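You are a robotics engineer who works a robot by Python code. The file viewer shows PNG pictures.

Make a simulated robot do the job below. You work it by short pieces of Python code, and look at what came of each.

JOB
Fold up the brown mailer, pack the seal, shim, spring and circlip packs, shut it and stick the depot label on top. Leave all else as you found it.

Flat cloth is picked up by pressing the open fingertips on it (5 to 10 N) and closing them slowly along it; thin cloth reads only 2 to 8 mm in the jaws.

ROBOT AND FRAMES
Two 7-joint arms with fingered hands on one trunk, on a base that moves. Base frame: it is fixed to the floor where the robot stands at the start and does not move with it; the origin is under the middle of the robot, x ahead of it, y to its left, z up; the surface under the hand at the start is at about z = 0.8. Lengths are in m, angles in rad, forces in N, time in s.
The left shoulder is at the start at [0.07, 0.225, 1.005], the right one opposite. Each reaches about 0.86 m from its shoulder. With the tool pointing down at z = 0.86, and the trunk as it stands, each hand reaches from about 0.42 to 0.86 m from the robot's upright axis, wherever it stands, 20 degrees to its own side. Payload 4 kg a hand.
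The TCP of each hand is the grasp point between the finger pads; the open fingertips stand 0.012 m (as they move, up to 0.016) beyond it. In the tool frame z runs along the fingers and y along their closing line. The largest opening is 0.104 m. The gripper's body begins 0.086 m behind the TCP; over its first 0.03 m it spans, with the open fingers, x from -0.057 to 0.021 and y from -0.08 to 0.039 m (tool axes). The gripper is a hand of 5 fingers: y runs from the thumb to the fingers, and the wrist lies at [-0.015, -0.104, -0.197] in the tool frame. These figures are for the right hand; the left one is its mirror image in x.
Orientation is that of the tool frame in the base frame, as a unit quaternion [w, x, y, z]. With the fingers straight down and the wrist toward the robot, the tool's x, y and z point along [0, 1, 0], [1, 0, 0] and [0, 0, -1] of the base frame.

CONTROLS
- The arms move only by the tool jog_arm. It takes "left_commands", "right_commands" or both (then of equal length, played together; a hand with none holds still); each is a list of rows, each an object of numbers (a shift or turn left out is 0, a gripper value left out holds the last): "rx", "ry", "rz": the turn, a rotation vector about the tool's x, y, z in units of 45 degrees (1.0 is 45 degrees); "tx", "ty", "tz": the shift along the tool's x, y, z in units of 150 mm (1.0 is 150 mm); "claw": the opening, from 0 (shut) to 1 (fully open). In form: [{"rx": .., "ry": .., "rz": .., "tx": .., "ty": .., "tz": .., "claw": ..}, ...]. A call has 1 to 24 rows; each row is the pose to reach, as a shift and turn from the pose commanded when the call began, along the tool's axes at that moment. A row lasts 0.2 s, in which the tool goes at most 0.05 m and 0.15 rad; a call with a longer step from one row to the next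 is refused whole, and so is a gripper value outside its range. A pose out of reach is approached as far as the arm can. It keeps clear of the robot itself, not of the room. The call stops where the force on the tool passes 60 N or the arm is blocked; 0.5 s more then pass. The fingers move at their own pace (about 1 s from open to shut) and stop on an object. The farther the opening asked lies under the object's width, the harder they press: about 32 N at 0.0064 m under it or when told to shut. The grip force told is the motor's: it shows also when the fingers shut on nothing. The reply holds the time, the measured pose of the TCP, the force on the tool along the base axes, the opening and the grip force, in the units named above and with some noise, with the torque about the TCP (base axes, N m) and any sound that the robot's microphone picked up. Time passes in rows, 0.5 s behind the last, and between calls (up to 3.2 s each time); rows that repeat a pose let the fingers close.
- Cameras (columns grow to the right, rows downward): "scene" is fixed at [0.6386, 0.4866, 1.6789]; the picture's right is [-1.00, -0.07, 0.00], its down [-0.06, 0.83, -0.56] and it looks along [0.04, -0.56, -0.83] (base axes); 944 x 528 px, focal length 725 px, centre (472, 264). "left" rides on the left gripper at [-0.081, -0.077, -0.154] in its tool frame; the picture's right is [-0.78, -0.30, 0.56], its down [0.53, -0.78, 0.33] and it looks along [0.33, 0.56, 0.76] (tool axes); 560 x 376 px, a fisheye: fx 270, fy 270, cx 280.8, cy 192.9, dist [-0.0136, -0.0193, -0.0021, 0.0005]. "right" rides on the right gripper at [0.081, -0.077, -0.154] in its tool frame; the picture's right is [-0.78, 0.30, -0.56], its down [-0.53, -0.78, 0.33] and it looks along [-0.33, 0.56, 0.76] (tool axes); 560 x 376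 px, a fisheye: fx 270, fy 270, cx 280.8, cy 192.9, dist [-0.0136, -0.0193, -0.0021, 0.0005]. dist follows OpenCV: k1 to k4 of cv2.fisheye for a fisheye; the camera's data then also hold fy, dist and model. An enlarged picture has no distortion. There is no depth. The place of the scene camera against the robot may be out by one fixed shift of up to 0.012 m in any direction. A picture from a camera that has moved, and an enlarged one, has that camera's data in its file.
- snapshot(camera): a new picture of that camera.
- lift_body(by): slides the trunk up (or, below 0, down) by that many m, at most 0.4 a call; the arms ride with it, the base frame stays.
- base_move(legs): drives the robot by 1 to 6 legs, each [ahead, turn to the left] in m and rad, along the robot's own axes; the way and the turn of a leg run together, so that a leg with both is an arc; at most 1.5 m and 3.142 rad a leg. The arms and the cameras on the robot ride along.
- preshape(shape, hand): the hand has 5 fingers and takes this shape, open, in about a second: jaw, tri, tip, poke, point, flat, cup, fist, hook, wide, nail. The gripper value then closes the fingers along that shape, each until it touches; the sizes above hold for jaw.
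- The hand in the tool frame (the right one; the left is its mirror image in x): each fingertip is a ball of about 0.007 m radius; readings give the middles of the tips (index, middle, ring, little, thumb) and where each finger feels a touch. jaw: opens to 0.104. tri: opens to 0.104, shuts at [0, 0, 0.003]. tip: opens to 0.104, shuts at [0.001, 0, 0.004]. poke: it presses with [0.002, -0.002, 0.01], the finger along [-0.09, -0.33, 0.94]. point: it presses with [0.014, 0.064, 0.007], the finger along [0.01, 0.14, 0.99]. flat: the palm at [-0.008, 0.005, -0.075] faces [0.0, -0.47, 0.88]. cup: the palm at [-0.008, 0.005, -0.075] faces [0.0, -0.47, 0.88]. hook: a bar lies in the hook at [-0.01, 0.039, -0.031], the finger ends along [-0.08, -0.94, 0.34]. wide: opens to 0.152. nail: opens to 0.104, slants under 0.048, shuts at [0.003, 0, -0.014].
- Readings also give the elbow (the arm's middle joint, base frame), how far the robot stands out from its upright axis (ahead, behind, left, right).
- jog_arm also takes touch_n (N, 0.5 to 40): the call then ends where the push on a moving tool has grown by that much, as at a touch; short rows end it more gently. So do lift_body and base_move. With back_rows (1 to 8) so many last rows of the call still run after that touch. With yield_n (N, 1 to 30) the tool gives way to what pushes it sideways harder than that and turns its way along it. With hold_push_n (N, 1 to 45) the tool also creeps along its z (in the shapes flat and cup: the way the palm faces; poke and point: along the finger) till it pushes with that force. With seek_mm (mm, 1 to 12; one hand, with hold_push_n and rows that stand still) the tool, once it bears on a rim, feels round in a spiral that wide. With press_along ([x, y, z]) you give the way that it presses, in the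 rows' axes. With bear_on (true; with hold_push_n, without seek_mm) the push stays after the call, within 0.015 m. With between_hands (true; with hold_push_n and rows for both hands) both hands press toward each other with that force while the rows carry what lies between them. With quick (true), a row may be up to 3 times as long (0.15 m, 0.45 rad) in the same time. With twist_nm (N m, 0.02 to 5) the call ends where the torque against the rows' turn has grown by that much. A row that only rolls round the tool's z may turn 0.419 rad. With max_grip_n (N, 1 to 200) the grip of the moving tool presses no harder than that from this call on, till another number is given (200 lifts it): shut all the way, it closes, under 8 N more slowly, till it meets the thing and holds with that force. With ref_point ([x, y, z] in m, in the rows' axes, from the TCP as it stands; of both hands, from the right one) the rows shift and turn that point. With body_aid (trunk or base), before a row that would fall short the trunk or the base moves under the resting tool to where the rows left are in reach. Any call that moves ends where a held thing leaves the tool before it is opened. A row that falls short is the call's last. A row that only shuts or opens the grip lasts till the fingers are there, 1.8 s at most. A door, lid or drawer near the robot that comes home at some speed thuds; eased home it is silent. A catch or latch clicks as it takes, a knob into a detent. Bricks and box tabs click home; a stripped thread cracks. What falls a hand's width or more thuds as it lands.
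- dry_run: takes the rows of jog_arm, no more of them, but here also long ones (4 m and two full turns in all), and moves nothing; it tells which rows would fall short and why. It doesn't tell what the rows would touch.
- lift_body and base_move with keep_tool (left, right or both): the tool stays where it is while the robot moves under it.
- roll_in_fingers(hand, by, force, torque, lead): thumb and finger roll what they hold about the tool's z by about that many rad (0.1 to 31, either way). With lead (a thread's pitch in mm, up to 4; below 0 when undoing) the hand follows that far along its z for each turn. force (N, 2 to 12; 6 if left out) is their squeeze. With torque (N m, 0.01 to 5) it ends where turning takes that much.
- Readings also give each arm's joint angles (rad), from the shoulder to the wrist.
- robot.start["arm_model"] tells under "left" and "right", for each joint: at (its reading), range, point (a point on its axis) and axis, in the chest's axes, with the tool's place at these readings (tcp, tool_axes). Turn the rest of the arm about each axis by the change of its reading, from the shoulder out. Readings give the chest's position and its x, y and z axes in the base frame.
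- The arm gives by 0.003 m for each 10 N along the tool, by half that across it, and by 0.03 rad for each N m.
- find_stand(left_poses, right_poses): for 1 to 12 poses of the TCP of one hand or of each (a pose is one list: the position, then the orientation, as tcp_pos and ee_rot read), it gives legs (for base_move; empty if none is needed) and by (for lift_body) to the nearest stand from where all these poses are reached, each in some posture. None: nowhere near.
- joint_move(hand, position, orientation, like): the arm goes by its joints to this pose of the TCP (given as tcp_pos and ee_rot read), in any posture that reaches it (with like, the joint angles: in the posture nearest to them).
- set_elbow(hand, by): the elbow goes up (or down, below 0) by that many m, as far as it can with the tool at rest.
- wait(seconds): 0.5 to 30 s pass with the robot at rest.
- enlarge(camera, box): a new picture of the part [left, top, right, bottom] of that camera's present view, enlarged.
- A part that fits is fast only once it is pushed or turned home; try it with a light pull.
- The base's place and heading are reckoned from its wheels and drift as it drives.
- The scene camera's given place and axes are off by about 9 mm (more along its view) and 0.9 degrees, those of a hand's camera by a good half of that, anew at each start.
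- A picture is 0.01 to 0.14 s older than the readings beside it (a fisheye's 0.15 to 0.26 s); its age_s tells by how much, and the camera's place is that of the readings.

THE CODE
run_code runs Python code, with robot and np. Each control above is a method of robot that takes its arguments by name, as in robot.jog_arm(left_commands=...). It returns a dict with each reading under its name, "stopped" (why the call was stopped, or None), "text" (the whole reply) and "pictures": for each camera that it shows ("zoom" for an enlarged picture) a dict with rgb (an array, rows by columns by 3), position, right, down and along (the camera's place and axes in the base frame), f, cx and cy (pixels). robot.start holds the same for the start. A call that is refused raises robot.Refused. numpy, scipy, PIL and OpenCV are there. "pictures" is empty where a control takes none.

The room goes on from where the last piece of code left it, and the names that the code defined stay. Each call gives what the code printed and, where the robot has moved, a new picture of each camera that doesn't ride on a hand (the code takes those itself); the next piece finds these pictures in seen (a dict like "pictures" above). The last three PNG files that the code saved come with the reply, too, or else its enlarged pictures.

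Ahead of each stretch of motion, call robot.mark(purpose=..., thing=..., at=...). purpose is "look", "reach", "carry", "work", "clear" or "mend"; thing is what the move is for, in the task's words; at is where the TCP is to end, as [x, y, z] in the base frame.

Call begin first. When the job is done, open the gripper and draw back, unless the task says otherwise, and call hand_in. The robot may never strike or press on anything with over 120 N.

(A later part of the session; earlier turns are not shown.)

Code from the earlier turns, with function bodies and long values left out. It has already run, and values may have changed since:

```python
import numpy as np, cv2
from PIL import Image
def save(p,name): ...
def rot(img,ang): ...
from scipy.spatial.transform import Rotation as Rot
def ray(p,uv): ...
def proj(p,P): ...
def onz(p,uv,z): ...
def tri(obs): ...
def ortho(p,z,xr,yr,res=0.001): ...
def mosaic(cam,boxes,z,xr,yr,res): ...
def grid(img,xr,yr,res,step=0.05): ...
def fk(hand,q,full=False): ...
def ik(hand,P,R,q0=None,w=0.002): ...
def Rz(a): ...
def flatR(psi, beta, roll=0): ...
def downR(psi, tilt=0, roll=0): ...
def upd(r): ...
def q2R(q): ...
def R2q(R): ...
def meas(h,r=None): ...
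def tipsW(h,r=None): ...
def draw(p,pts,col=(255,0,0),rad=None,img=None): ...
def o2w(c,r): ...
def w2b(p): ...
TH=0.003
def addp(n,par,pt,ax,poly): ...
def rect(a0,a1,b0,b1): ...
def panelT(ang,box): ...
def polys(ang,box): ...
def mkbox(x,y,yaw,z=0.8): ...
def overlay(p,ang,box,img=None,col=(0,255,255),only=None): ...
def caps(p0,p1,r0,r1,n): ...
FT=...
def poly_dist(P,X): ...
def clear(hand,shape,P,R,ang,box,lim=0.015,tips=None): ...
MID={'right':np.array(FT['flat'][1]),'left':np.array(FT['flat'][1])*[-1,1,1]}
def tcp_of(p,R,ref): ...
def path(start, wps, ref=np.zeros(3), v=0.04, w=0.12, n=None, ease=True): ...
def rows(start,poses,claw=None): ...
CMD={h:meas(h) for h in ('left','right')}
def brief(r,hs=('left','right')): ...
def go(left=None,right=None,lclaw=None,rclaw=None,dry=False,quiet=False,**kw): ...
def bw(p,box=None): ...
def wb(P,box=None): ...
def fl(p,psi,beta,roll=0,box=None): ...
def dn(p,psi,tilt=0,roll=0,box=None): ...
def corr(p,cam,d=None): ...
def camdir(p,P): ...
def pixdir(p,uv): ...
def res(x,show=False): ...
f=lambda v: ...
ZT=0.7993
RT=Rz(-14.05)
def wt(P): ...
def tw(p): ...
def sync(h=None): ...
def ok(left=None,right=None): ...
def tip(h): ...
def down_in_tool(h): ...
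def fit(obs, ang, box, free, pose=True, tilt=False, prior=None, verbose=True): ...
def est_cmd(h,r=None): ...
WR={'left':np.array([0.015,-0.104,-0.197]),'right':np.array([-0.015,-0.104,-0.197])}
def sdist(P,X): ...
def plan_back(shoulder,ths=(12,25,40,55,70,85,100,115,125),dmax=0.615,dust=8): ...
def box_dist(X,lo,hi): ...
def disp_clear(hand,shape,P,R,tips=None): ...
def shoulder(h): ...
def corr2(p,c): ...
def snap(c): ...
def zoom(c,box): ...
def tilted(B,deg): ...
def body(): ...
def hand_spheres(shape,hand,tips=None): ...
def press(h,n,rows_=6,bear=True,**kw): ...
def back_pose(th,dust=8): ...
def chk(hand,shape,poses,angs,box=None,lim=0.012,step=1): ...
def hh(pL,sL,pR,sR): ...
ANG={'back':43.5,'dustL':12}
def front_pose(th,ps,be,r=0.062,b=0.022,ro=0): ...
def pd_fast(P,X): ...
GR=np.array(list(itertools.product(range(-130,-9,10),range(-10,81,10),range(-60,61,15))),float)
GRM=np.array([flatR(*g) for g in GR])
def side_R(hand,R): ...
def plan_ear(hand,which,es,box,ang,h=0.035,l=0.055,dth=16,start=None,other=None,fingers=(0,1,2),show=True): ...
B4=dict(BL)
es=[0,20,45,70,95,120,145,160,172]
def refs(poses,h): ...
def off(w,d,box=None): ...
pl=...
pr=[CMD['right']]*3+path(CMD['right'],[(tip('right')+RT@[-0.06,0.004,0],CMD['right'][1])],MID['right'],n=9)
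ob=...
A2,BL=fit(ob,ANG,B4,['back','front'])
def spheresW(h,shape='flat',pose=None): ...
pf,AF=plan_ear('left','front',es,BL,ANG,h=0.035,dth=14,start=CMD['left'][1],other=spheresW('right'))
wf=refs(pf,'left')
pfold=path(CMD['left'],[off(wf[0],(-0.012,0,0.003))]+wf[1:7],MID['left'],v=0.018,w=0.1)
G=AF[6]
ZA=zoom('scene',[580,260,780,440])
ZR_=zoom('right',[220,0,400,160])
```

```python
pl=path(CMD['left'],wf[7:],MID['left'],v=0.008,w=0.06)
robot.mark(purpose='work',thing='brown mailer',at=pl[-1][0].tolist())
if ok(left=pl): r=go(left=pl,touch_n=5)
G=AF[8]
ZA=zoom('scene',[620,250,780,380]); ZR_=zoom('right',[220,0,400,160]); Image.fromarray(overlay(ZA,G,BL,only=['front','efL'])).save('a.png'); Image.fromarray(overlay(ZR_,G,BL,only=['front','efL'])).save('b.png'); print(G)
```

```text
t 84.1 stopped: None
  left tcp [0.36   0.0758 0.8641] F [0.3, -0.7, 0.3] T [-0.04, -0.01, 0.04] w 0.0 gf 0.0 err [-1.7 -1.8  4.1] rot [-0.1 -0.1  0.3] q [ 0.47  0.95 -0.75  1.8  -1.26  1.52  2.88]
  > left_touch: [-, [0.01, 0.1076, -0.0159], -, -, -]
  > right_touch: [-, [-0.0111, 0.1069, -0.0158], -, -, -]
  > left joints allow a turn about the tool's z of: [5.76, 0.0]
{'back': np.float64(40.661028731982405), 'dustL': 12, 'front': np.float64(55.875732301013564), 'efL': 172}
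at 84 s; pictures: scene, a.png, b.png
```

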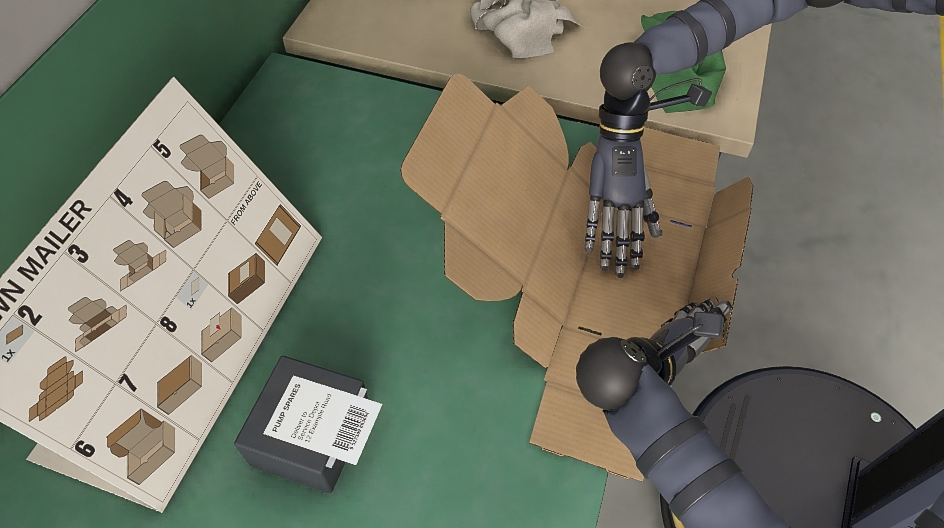

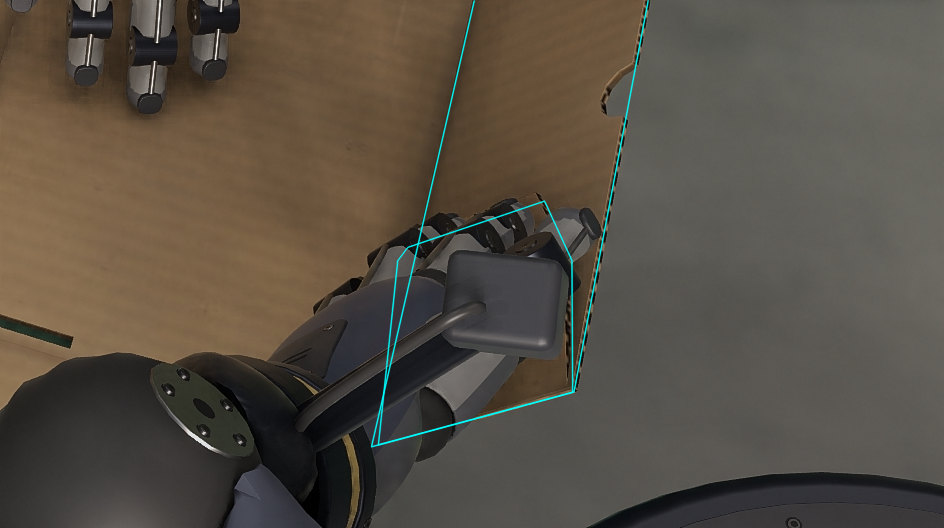

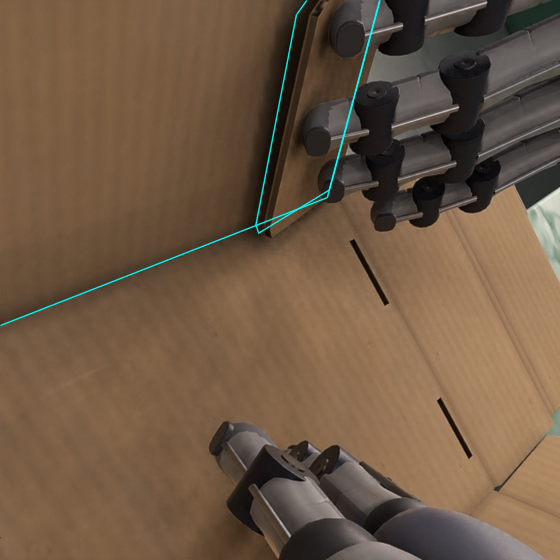

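```python
sync('left')
pb,AB=plan_ear('left','back',es,BL,{**ANG,'efL':87},h=0.04,dth=18,other=spheresW('right')); wbk=refs(pb,'left')
Rf=wf[-1][1]
p1=path(CMD['left'],[off(wf[-1],(-0.008,0,-0.004))],MID['left'],n=3)
p2=path(p1[-1],[wf[7],wf[6],off(wf[5],(0,0.004,0.004)),off(wf[4],(0.004,0.022,0.01)),fl((-0.01,0.20,0.075),-88,14,-35,box=BL),fl((0.10,0.235,0.05),-78,5,-5,box=BL),off(wbk[0],(-0.006,0.05,0.004))],MID['left'],v=0.026,w=0.12)
print(len(p1),len(p2)); chk('left','flat',p2[7:],{**ANG,'efL':87},BL,0.012); print([disp_clear('left','flat',*p) for p in p2[-5:]])
pbf=path(p2[-1],wbk,MID['left'],v=0.018,w=0.1)
g=ok(left=p1+p2); print(g,ok(left=p1+p2[::2]+pbf[::2]))
```

```text
0 [-80.   0.   0.] index clr 3 mid [0.138 0.164 0.022] wd 0.61
20 [-80.   0.   0.] index clr 9 mid [0.114 0.164 0.042] wd 0.58
45 [-70.   0.   0.] index clr 9 mid [0.1   0.158 0.055] wd 0.52
70 [-60.   0.   0.] index clr 9 mid [0.095 0.144 0.065] wd 0.47
95 [-50.   0.  15.] index clr 9 mid [0.097 0.125 0.077] wd 0.41
120 [-50. -10.  30.] index clr 9 mid [0.105 0.101 0.081] wd 0.43
145 [-50. -10.  30.] index clr 9 mid [0.117 0.081 0.068] wd 0.44
160 [-50.   0.  30.] index clr 8 mid [0.125 0.071 0.055] wd 0.42
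172 [-50.   0.  30.] index clr 8 mid [0.13  0.066 0.044] wd 0.43
3 18
['little 112', 'little 95', 'little 84', 'little 80', 'little 79']
True True
at 84 s; pictures: scene
```

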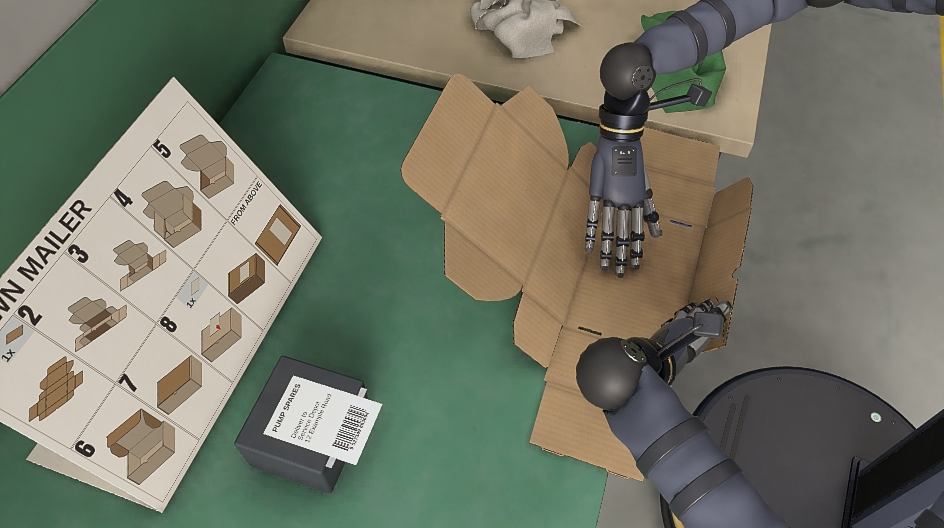

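```python
robot.mark(purpose='work',thing='brown mailer',at=p1[-1][0].tolist())
r=go(left=p1,quiet=True); print(r['left_force'],r['stopped']); ZRe=zoom('right',[220,0,400,160])
robot.mark(purpose='reach',thing='brown mailer',at=p2[-1][0].tolist())
r=go(left=p2)
G={**ANG,'efL':87}
ZA=zoom('scene',[480,230,780,440]); ZR_=zoom('right',[220,0,480,200]); Image.fromarray(overlay(ZA,G,BL)).save('a.png'); Image.fromarray(np.hstack([overlay(ZRe,{'front':50,'efL':177},BL,only=['front','efL']),overlay(ZR_,G,BL)])).save('b.png')
```

```text
[0.4, -0.1, 2.1] None
t 89.3 stopped: None
  left tcp [0.629  0.1433 0.7583] F [0.4, -0.7, -0.4] T [-0.01, 0.01, -0.01] w 0.0961 gf 0.2 err [ 0.3 -0.5 -1.7] rot [-0.   0.  -0.4] q [ 0.65  0.68 -0.46  0.6  -1.15  1.52  1.22]
  > right_touch: [-, [-0.0106, 0.1066, -0.0158], -, -, -]
  > left joints allow a turn about the tool's z of: [0.175, -1.222]
at 89 s; pictures: scene, a.png, b.png
```

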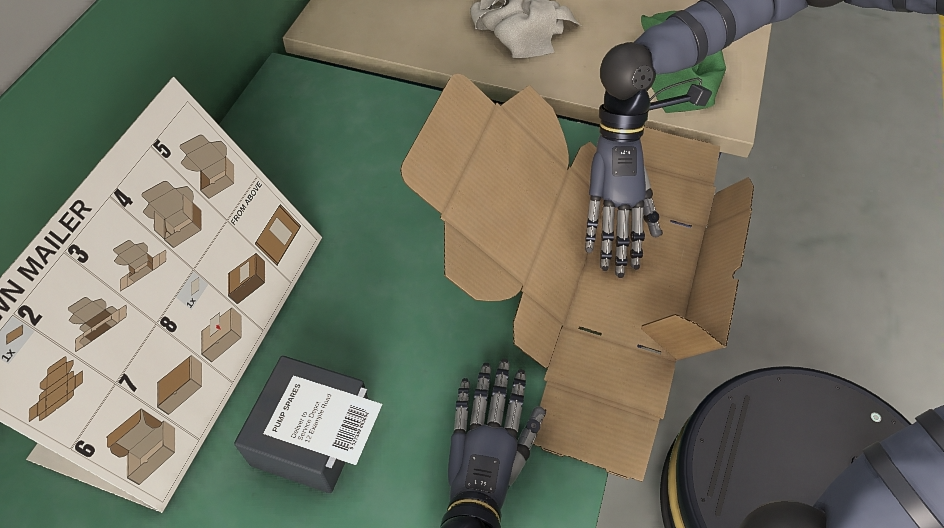

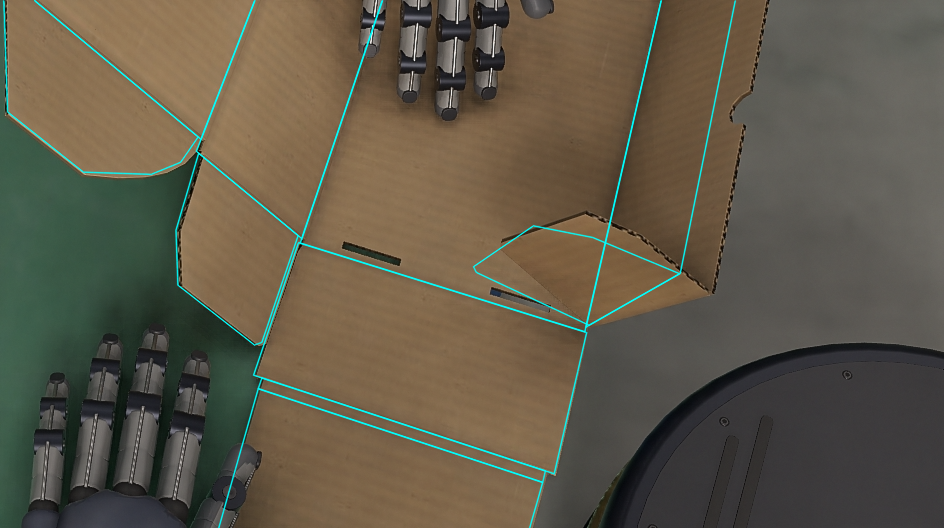

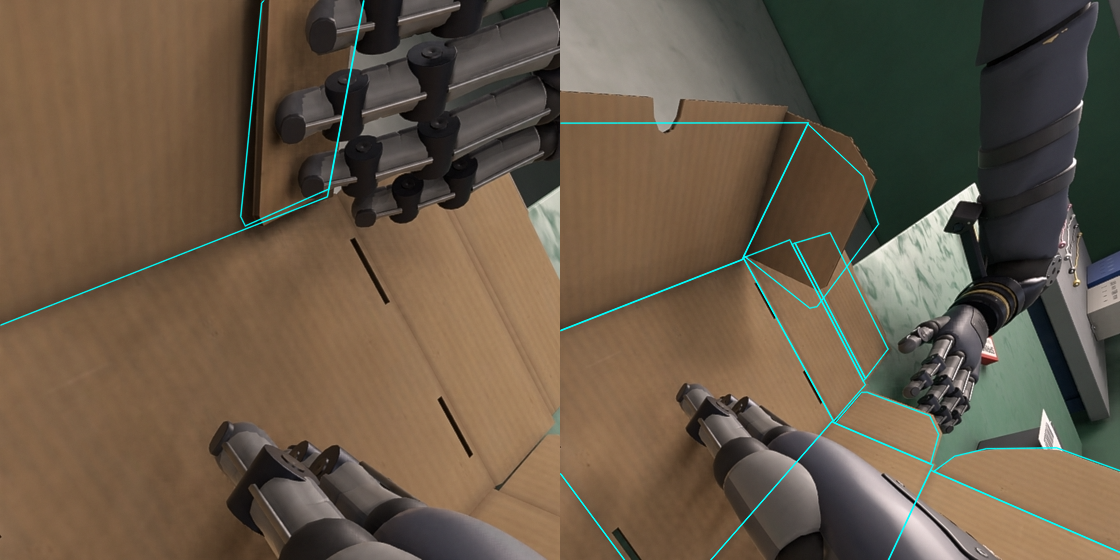

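```python
ob=[(ZA,'efL',(-.1435,.1885,.0015),(587,213)),(ZA,'efL',(-.085,.1885,.0015),(502,241)),(ZA,'front',(-.1605,.116,.0015),(713,293)),(ZA,'front',(-.151,0),(730,112)),(ZA,'ebL',(.1435,.1885),(181,285))]
A2,_=fit(ob,{**ANG,'efL':87,'front':55},BL,['front','efL','back'],pose=False); ANG.update({k:A2[k] for k in ('front','efL')})
sync('left')
pl=path(CMD['left'],[off(wbk[0],(0.003,0.012,-0.002)),off(wbk[0],(0,0,0))]+wbk[1:7],MID['left'],v=0.017,w=0.1); print(len(pl))
robot.mark(purpose='work',thing='brown mailer',at=pl[-1][0].tolist())
if ok(left=pl+pb[7:]):
    r=go(left=pl)
    G={**AB[6],**{k:ANG[k] for k in ('front','efL')}}
    ZA=zoom('scene',[440,230,740,440]); ZR_=zoom('right',[280,60,480,260]); Image.fromarray(overlay(ZA,G,BL,only=['back','ebL','lid'])).save('a.png'); ZL_=zoom('left',[150,40,400,260]); Image.fromarray(np.hstack([overlay(ZL_,G,BL,only=['back','ebL','lid']),overlay(ZR_,G,BL,only=['back','ebL','lid'])])).save('b.png'); print(G)
```

```text
fit [55.4942 95.2762 41.9606] ['front', 'efL', 'back'] res mm [0.3 0.1 0.7 0.5 0.9] table [0.0192 0.2742 0.    ]
20
t 94.5 stopped: None
  left tcp [0.5714 0.0103 0.7912] F [-0.6, 0.1, 0.8] T [-0.05, -0.01, 0.0] w 0.0 gf 0.1 err [-0.5 -1.2 -0.4] rot [-0.1 -0.2 -0.2] q [-0.1   0.61 -0.27  1.74 -1.38  0.27  1.37]
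  > left_touch: [[-0.0139, 0.0965, -0.0187], -, -, -, -]
  > right_touch: [-, [-0.0098, 0.1074, -0.016], -, -, -]
  > left joints allow a turn about the tool's z of: [4.189, -1.92]
{'back': np.float64(25.916291934780553), 'dustL': 12, 'front': np.float64(55.49424645146262), 'efL': np.float64(95.27616100279677), 'ebL': 145}
at 95 s; pictures: scene, a.png, b.png
```

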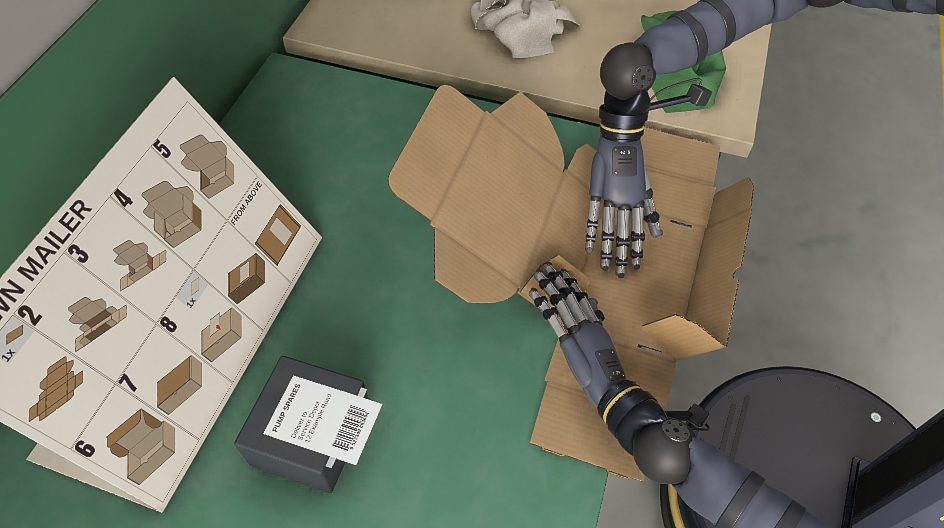

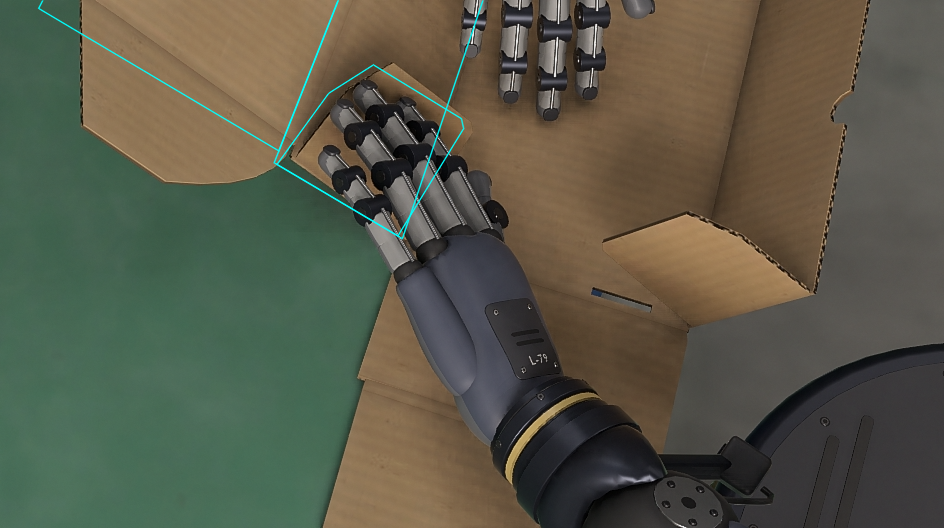

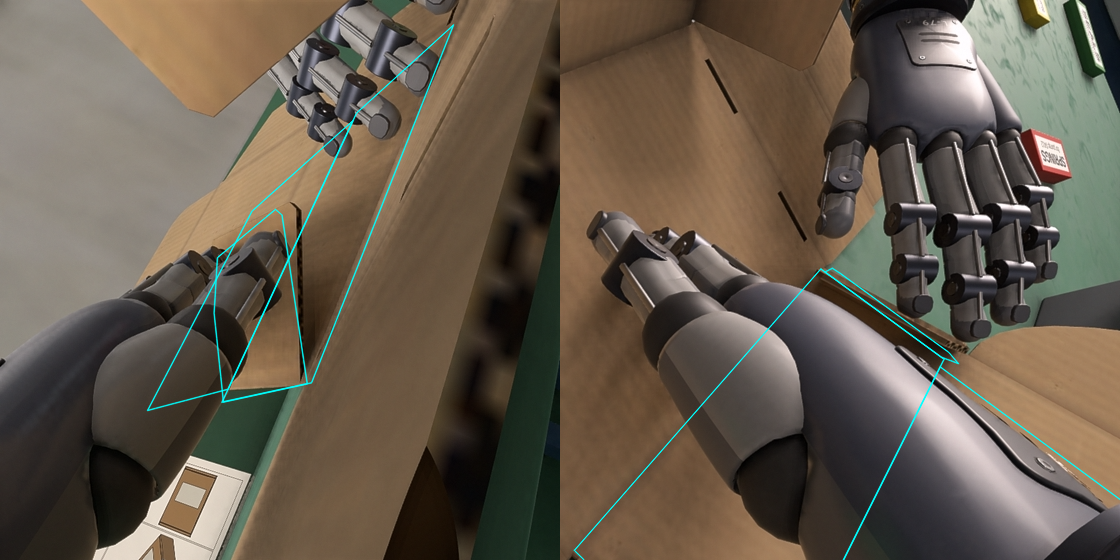

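```python
def ear_tip(hand,which,a,box,h,l,f,R):
    k='L' if hand=='left' else 'R'; s=1 if hand=='left' else -1; ear=('ef' if which=='front' else 'eb')+k; sa=-1 if which=='front' else 1
    Rp,t=panelT(a,box)[ear]; p=Rp@np.array([sa*(0.078+h),s*(0.1155+l),-0.0072])+t
    ft=np.array(FT['flat'][f])*([-1,1,1] if hand=='left' else 1); return p-R@ft+R@MID[hand],R
Rb=BL['R']@flatR(-50,0,30)
w1=ear_tip('left','back',{'back':29,'ebL':172},BL,0.04,0.055,0,Rb); print(wb(w1[0],BL),clear('left','flat',*tcp_of(*w1,MID['left']),{**ANG,'back':29,'ebL':172},BL,0.012))
pl=path(CMD['left'],[w1],MID['left'],v=0.008,w=0.06)
robot.mark(purpose='work',thing='brown mailer',at=pl[-1][0].tolist())
if ok(left=pl):
    r=go(left=pl,touch_n=5)
    G={**ANG,'back':29,'ebL':172}
    ZA=zoom('scene',[460,230,660,350]); ZR_=zoom('right',[280,60,480,260]); Image.fromarray(overlay(ZA,G,BL,only=['back','ebL','lid'])).save('a.png'); ZL_=zoom('left',[150,40,400,260]); Image.fromarray(np.hstack([overlay(ZL_,G,BL,only=['back','ebL','lid']),overlay(ZR_,G,BL,only=['back','ebL','lid'])])).save('b.png')
```

```text
[0.1264 0.0663 0.0475] {'back': 'index 8', 'ebL': 'index 0'}
t 95.9 stopped: None
  left tcp [0.5728 0.0043 0.7837] F [-0.5, 0.9, 1.1] T [-0.1, 0.0, -0.03] w 0.0959 gf 0.0 err [ 0.8 -1.2 -1. ] rot [-0.1 -0.  -0. ] q [-0.04  0.62 -0.31  1.8  -2.12  0.4   2.09]
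  > left_touch: [[-0.0139, 0.0958, -0.0176], -, -, -, -]
  > right_touch: [-, [-0.0114, 0.1073, -0.0158], -, -, -]
  > left joints allow a turn about the tool's z of: [4.363, -0.873]
at 96 s; pictures: scene, a.png, b.png
```

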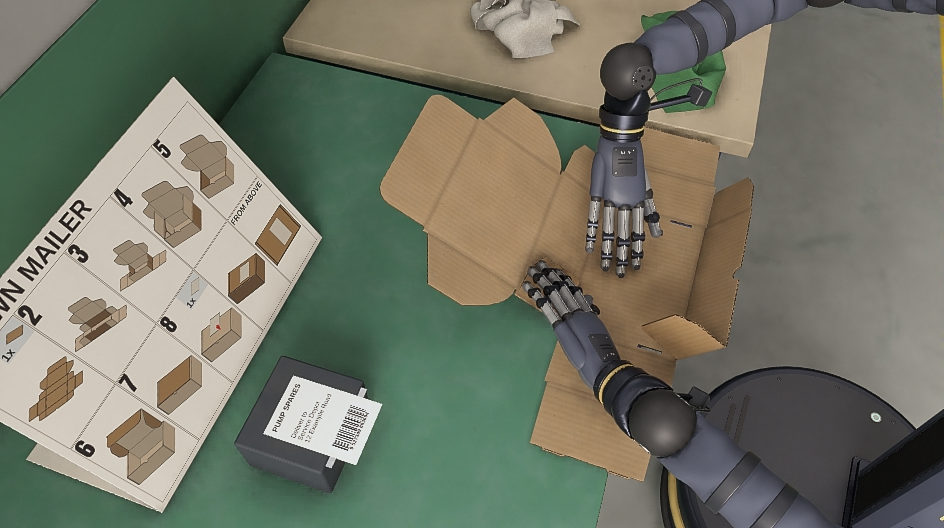

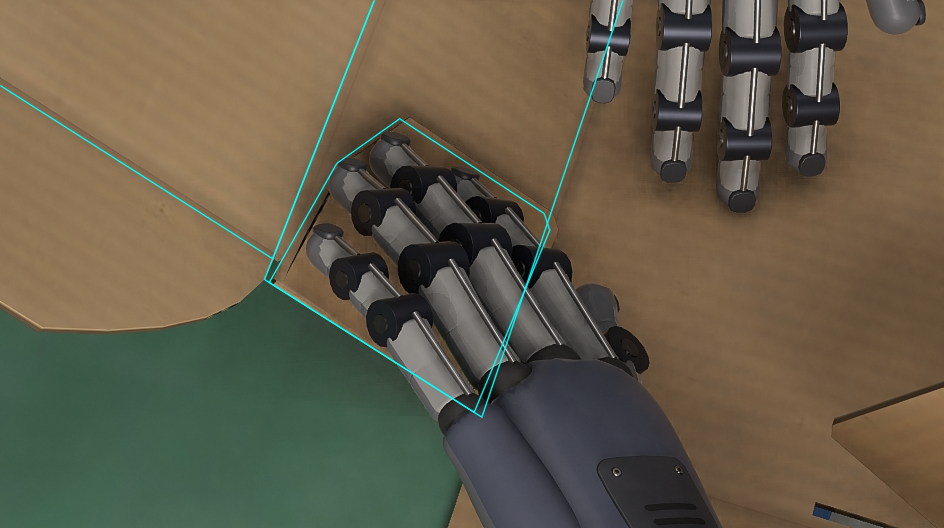

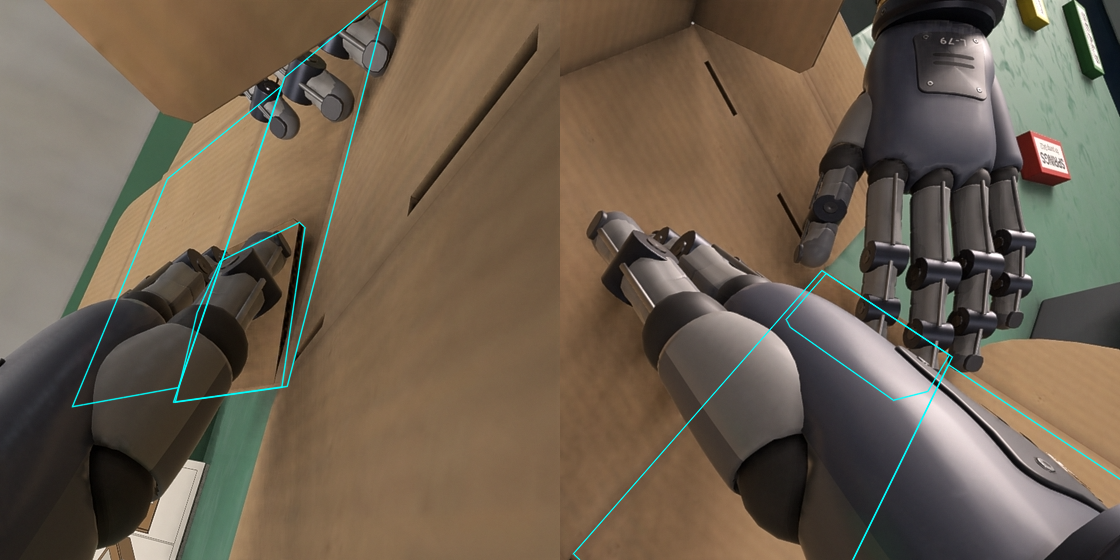

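```python
def plan_push(hand,keys,box,start=None,other=None,fingers=(0,1,2),soft=(),show=True,gr=None,pref=None,extra=None):
    # keys: list of (angles, panel, local point of the fingertip centre)
    G_=GR if gr is None else gr; GM=GRM if gr is None else np.array([flatR(*g) for g in gr])
    S,N=hand_spheres('flat',hand); Rs=np.array([box['R']@side_R(hand,R) for R in GM]); XS=np.einsum('gij,sj->gsi',Rs,S[:,:3]); sh=shoulder(hand)
    FTh=np.array(FT['flat'])*([-1,1,1] if hand=='left' else 1); fn=['index','middle','ring','little']; cost=[];PO=[];CL=[]
    for a,pn,lp in keys:
        R,t=panelT(a,box)[pn]; p=R@np.array(lp)+t; Q=polys(a,box); cs=[];ps=[];cl=[]
        near=[n for n in Q if pd_fast(Q[n],p[None])[0]<0.26]
        for f in fingers:
            P=p-Rs@FTh[f]; X=XS+P[:,None]; own=(N==fn[f]); d=np.full(X.shape[:2],9.)
            for n in near:
                dd=pd_fast(Q[n],X)-S[:,3]-TH/2
                if n==pn or n in soft: dd[:,own]+=0.009; dd[:,np.isin(N,fn)&~own]+=0.005
                d=np.minimum(d,dd)
            d=np.minimum(d,box_dist(X.reshape(-1,3),[0,-0.6,-0.09],[0.8,1.3,0]).reshape(X.shape[:2])-S[:,3])
            for lo,hi in OBST: d=np.minimum(d,box_dist(X.reshape(-1,3),lo,hi).reshape(X.shape[:2])-S[:,3]-0.004)
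            if other is not None: d=np.minimum(d,(np.linalg.norm(X[:,::3,None]-other[None,None,::3,:3],axis=3)-other[::3,3]).min(2).repeat(3,1)[:,:len(S)]-S[:,3]-0.005)
            dm=d.min(1); wd=np.linalg.norm(P+Rs@WR[hand]-sh,axis=1)
            cs.append(np.maximum(0,0.009-dm)**2*4e5+np.maximum(0,wd-0.615)**2*1e5+np.maximum(0,0.31-wd)**2*1e5+(np.maximum(0,-95-G_[:,0])/10)**2*0.5+(G_[:,2]/60)**2*0.5+(0 if pref is None else pref(G_))); ps.append(P); cl.append(dm)
        cost.append(np.concatenate(cs)); PO.append(np.concatenate(ps)); CL.append(np.concatenate(cl))
    nf=len(fingers); q=Rot.from_matrix(Rs).as_quat(); A=np.degrees(2*np.arccos(np.clip(np.abs(q@q.T),0,1))); Tm=np.tile((A/15)**2,(nf,nf))
    fi=np.repeat(np.arange(nf),len(G_)); Tm=Tm+np.abs(fi[:,None]-fi[None])**2*6; D=cost[0].copy(); bk=[]
    if start is not None: D+=np.tile((np.degrees((Rot.from_matrix(Rs)*Rot.from_matrix(start).inv()).magnitude())/40)**2,nf)
    for c in cost[1:]:
        M_=D[:,None]+Tm; bk.append(M_.argmin(0)); D=M_.min(0)+c
    j=[D.argmin()]
    for b in bk[::-1]: j.append(b[j[-1]])
    out=[]
    for i,jj in enumerate(j[::-1]):
        g=jj%len(G_); out.append((PO[i][jj],Rs[g]))
        if show: print(i,G_[g],fn[fingers[jj//len(G_)]],'clr %.0f'%(CL[i][jj]*1000),'mid',wb(PO[i][jj]+Rs[g]@MID[hand],box).round(3),'wd %.2f'%np.linalg.norm(PO[i][jj]+Rs[g]@WR[hand]-sh))
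    return out
OBST=[([.303,.570,0],[.43,.695,.075]),([.27,.59,.06],[.40,.675,.08]),([-0.16,-0.6,-0.04],[0.8,-0.033,0.0]),([-0.05,-0.22,0],[0.13,-0.05,0.06]),([0.22,-0.26,0],[0.42,-0.07,0.06])]
ANG.update({'back':31,'ebL':91})
phis=[3,15,30,45,60,75,88]
keys=[({**ANG,'sideL':p,'stripL':3,'inL':3},'inL',(np.interp(p,[3,30],[-0.054,-0.045]),0.238,-0.0075)) for p in phis]
ps_=plan_push('left',keys,BL,start=CMD['left'][1],fingers=(1,),soft=('sideL','stripL'),other=spheresW('right')); ws=refs(ps_,'left')
```

```text
0 [-40. -10.   0.] middle clr 7 mid [-0.054  0.239  0.002] wd 0.45
1 [-50. -10.  15.] middle clr 9 mid [-0.05   0.236  0.027] wd 0.45
2 [-60. -10.  15.] middle clr 9 mid [-0.045  0.225  0.057] wd 0.46
3 [-70. -10.  15.] middle clr 9 mid [-0.045  0.207  0.083] wd 0.46
4 [-80. -10.  15.] middle clr 9 mid [-0.045  0.183  0.103] wd 0.46
5 [-80. -10.  15.] middle clr 9 mid [-0.045  0.155  0.116] wd 0.44
6 [-80. -10.  15.] middle clr 9 mid [-0.045  0.128  0.121] wd 0.42
at 96 s; pictures: none, as the robot has not moved
```

```python
sync('left')
p1=path(CMD['left'],[off(wbk[6],(-0.004,0,0.006)),off(wbk[5],(-0.004,0.004,0.012)),off(wbk[4],(-0.008,0.028,0.018)),fl((0.02,0.23,0.09),-48,0,5,box=BL),fl((-0.105,0.275,0.06),-42,-4,0,box=BL),fl((-0.13,0.28,0.005),-40,-8,0,box=BL),fl((-0.122,0.275,-0.03),-40,-10,0,box=BL),fl((-0.10,0.262,-0.032),-40,-10,0,box=BL)],MID['left'],v=0.028,w=0.12)
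p2=path(p1[-1],[off(ws[0],(-0.003,0.001,-0.028)),off(ws[0],(0,0,-0.006))]+ws[1:],MID['left'],v=0.017,w=0.1)
print(len(p1),len(p2)); chk('left','flat',p1[5:],ANG,BL,0.025); print('p2'); chk('left','flat',p2[:7],ANG,BL,0.02)
print(ok(left=p1),ok(left=p1[::2]+p2[::2]))
```

```text
22 20
   0 {'ebL': 'index 3'}
   1 {'ebL': 'index 22'}
p2
   3 {'inL': 'ring 18', 'table': 'ring 18'}
   4 {'inL': 'ring 11', 'table': 'ring 12'}
   5 {'sideL': 'index 19', 'stripL': 'index 13', 'inL': 'ring -8', 'table': 'ring 10'}
   6 {'sideL': 'index 18', 'stripL': 'index 12', 'inL': 'index -7', 'table': 'ring 9'}
True True
at 96 s; pictures: scene
```

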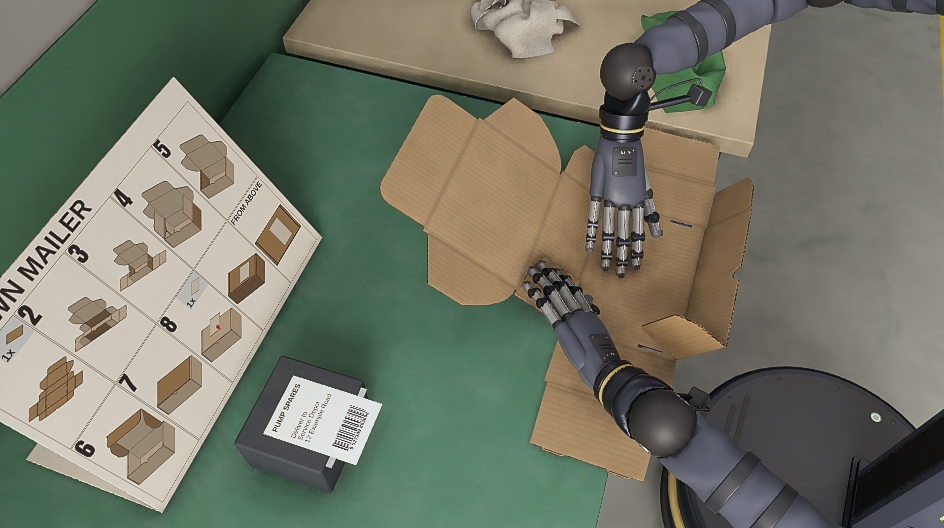

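```python
robot.mark(purpose='reach',thing='brown mailer',at=p1[-1][0].tolist())
r=go(left=p1)
ZA=zoom('scene',[460,220,780,500]); ZR_=zoom('right',[220,0,480,200]); ZL_=zoom('left',[150,20,450,260]); Image.fromarray(overlay(ZA,ANG,BL)).save('a.png'); Image.fromarray(np.hstack([overlay(ZL_,ANG,BL),overlay(ZR_,ANG,BL)])).save('b.png')
```

```text
t 102.0 stopped: None
  left tcp [0.3733 0.224  0.6892] F [-0.2, 0.5, -0.7] T [-0.02, -0.01, 0.02] w 0.0959 gf 0.0 err [0.1 0.2 0.9] rot [ 0.3 -0.2 -0.1] q [-0.68  0.3   0.47  1.56 -1.03  1.06  1.15]
  > right_touch: [-, [-0.0103, 0.107, -0.0151], -, -, -]
  > left joints allow a turn about the tool's z of: [3.491, -4.189]
at 102 s; pictures: scene, a.png, b.png
```

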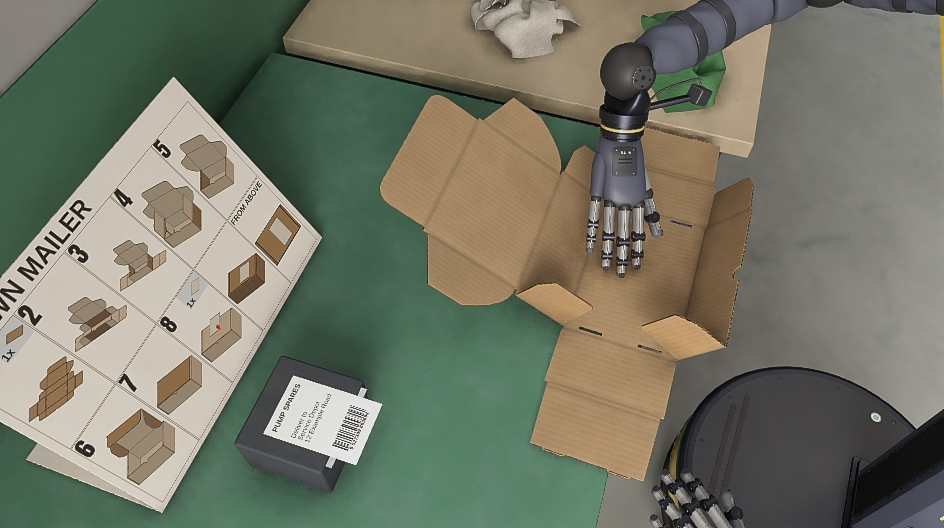

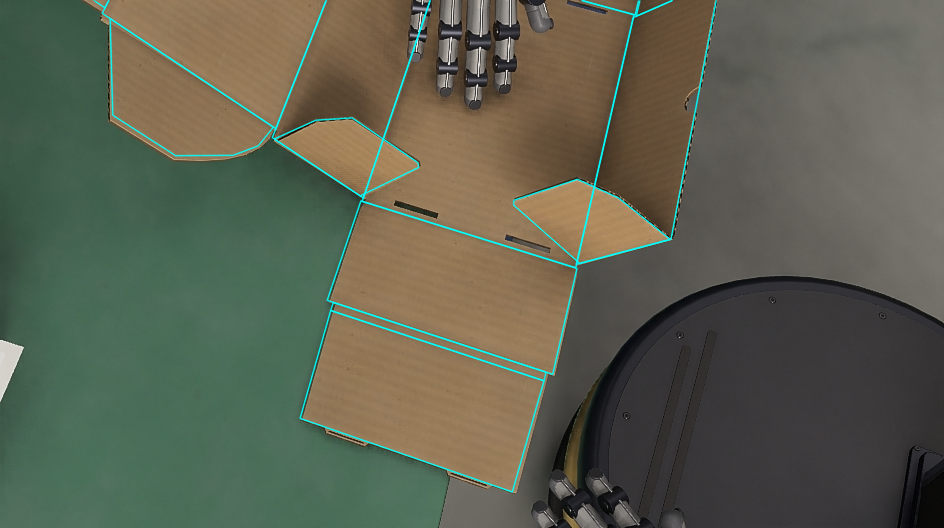

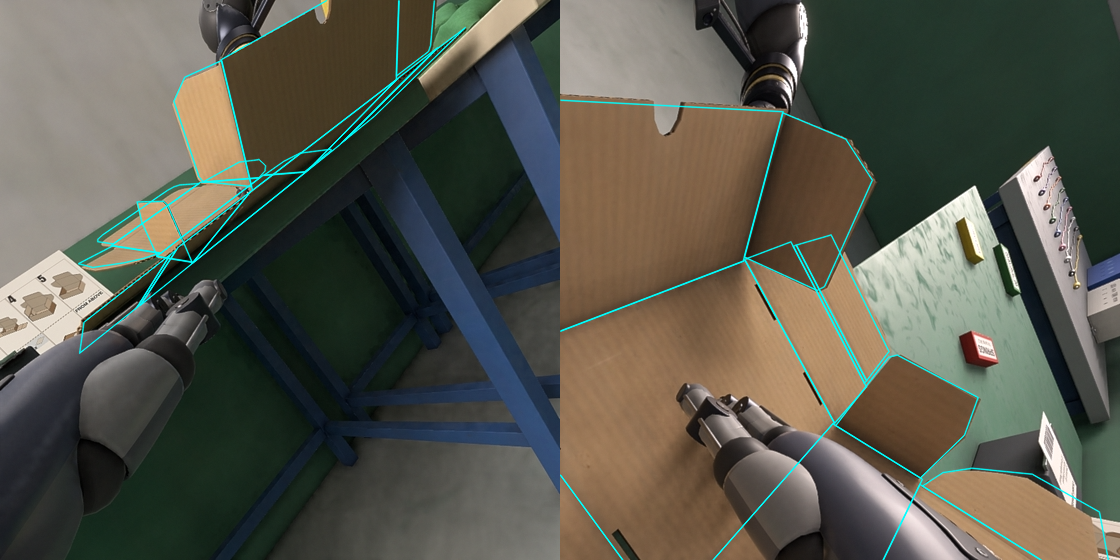

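```python
ZPK=zoom('right',[385,60,445,130]); save(ZPK,'c.png')
robot.mark(purpose='work',thing='brown mailer',at=p2[-1][0].tolist())
if ok(left=p2): r=go(left=p2)
G={**ANG,'sideL':88,'stripL':3,'inL':3}
ZA=zoom('scene',[460,220,780,500]); ZR_=zoom('right',[220,0,480,200]); Image.fromarray(overlay(ZA,G,BL)).save('a.png'); Image.fromarray(overlay(ZR_,G,BL)).save('b.png')
```

```text
t 106.4 stopped: None
  left tcp [0.4507 0.0976 0.8421] F [0.2, 1.0, 0.0] T [-0.08, 0.04, 0.04] w 0.0959 gf 0.0 err [-0.1  1.1  0.8] rot [ 0.2 -0.   0.2] q [-0.32  0.69  0.18  1.83 -1.13  1.19  1.4 ]
  > left_touch: [-, [0.0075, 0.1149, -0.0196], -, -, -]
  > right_touch: [-, [-0.0113, 0.1073, -0.0155], -, -, -]
  > left joints allow a turn about the tool's z of: [3.665, -1.047]
at 106 s; pictures: scene, c.png, a.png, b.png
```

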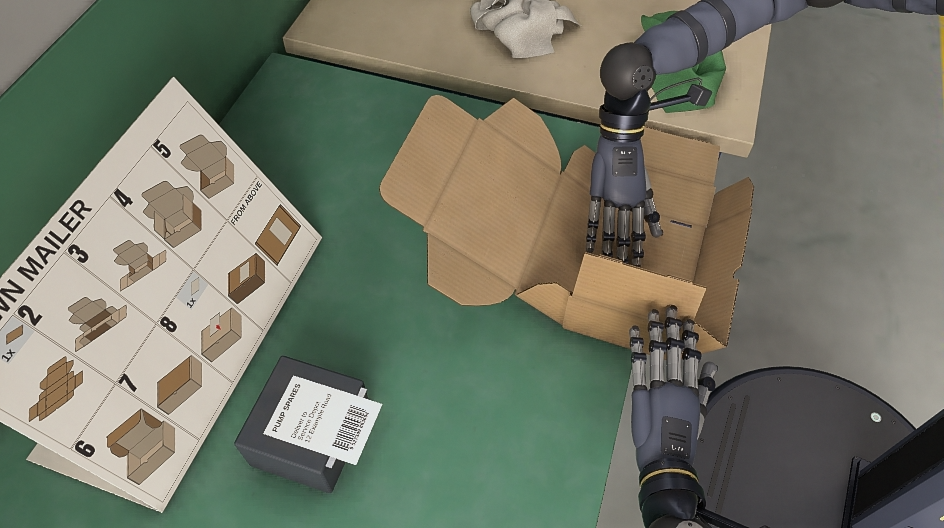

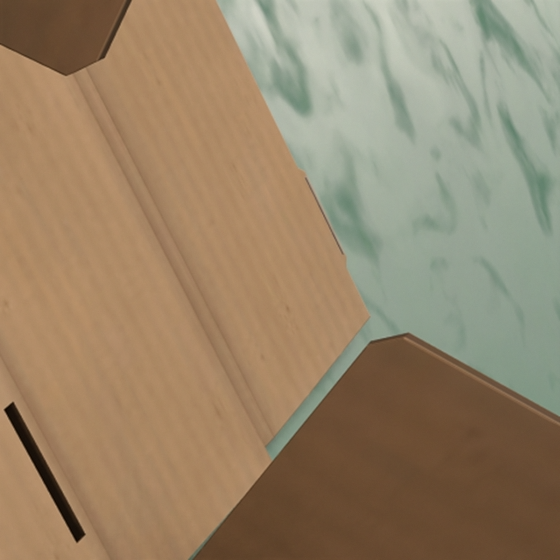

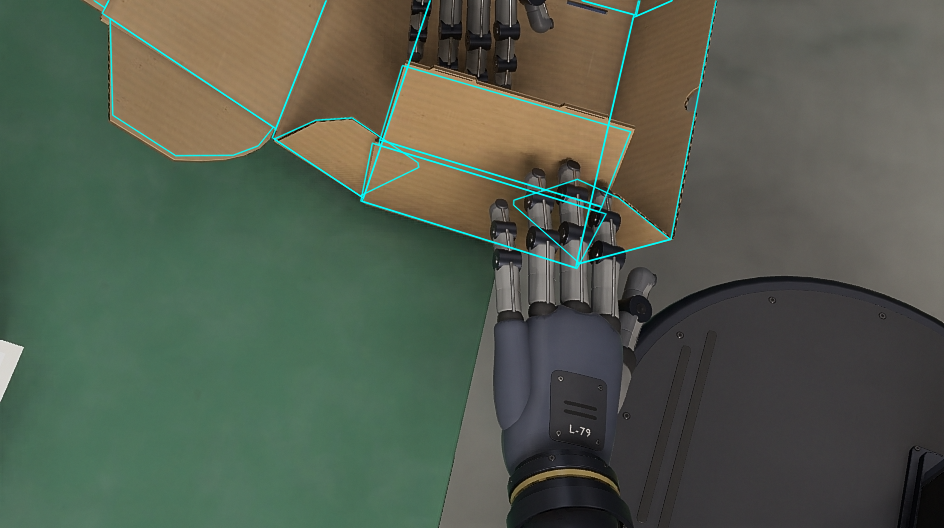

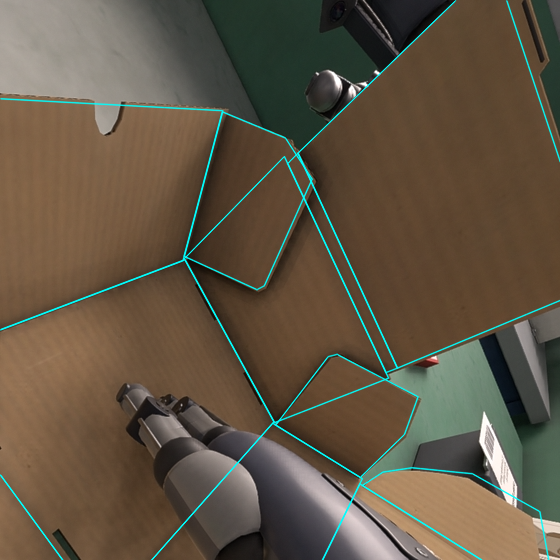

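```python
S_=snap('scene')
for uv in ((668,110),(715,104),(645,60),(725,50),(520,57),(560,48),(578,25),(475,25)): print(uv,wt(onz(S_,uv,ZT+0.005)).round(3))
sync('left'); CMD['right']=(est_cmd('right')[0],CMD['right'][1])
ANG['sideL']=48
B5=dict(BL); B5['C']=BL['C']+RT@[0.014,0.125,0]
hov=fl((0.005,0.07,0.20),-85,45,0,box=B5)
p1=path(CMD['left'],[ws[5],ws[4],off(ws[3],(-0.01,0.006,-0.004)),off(ws[3],(-0.06,0.03,0.01)),fl((-0.11,0.26,0.19),-72,15,5,box=BL),hov],MID['left'],v=0.028,w=0.12)
k=len(p1)-9
pr=[CMD['right']]*k+path(CMD['right'],[(tip('right')+RT@[0.014,0.125,0],CMD['right'][1])],MID['right'],n=min(24-k,13))
print(len(p1),len(pr))
for i,(P,R) in enumerate(p1):
    Bi=dict(BL); Bi['C']=BL['C']+(pr[min(i,len(pr)-1)][0]-CMD['right'][0]); c=clear('left','flat',P,R,ANG,Bi,0.025); c.pop('z',None)
    if i>4 and c: print(i,c)
print(hh(p1[-1],'flat',pr[-1],'flat'),ok(left=p1,right=pr))
```

```text
(668, 110) [ 0.031 -0.069  0.005]
(715, 104) [-0.042 -0.107  0.005]
(645, 60) [ 0.091 -0.182  0.005]
(725, 50) [-0.042 -0.253  0.005]
(520, 57) [ 0.305 -0.121  0.005]
(560, 48) [ 0.242 -0.167  0.005]
(578, 25) [ 0.226 -0.24   0.005]
(475, 25) [ 0.408 -0.181  0.005]
18 22
5 {'inL': 'middle 17'}
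middle-palm 157 True
at 106 s; pictures: scene
```

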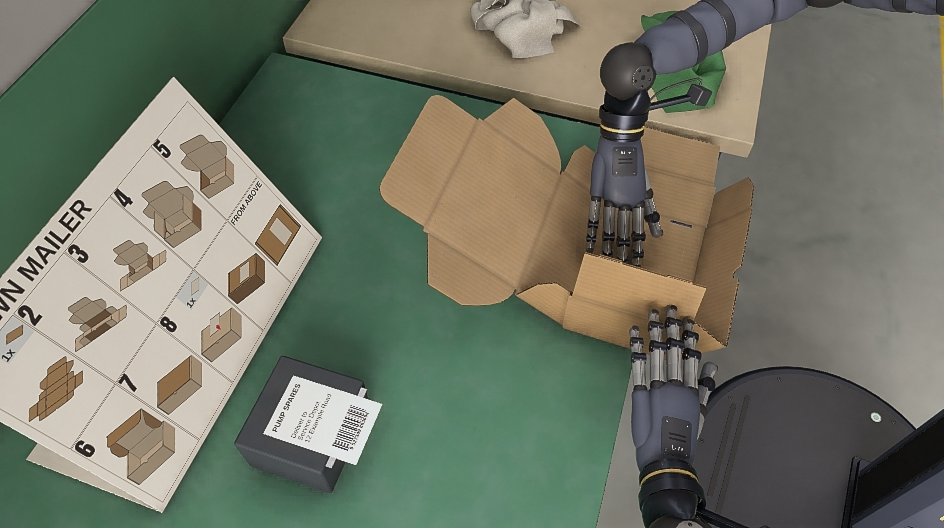

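```python
robot.mark(purpose='carry',thing='brown mailer',at=pr[-1][0].tolist())
r=go(left=p1,right=pr)
ZA=zoom('scene',[440,200,780,500]); ZR_=zoom('right',[180,0,480,260]); ZL_=zoom('left',[150,20,450,300]); Image.fromarray(overlay(ZA,ANG,B5)).save('a.png'); Image.fromarray(np.hstack([overlay(ZL_,ANG,B5),overlay(ZR_,ANG,B5)])).save('b.png')
```

```text
t 112.0 stopped: None
  left tcp [0.5225 0.1811 1.0104] F [-0.4, -0.3, 0.7] T [0.0, 0.04, -0.02] w 0.0959 gf 0.0 err [ 0.3  0.6 -1.1] rot [ 0.  -0.2 -0.1] q [-0.86  1.85  0.84  1.9  -1.13  1.26  2.21]
  right tcp [ 0.5118 -0.0986  0.8064] F [-1.3, -3.9, 19.7] T [2.08, 0.05, 0.21] w 0.0959 gf 0.0 err [-1.9 -1.5  6.1] rot [ 4.1 -0.9  0.5] q [ 1.18  0.03 -1.51  1.02  1.64 -1.18 -1.18]
  > right_touch: [-, [-0.0105, 0.1064, -0.016], -, -, -]
  > left joints allow a turn about the tool's z of: [5.411, -0.524]
  > right joints allow a turn about the tool's z of: [2.618, -0.524]
at 112 s; pictures: scene, a.png, b.png
```

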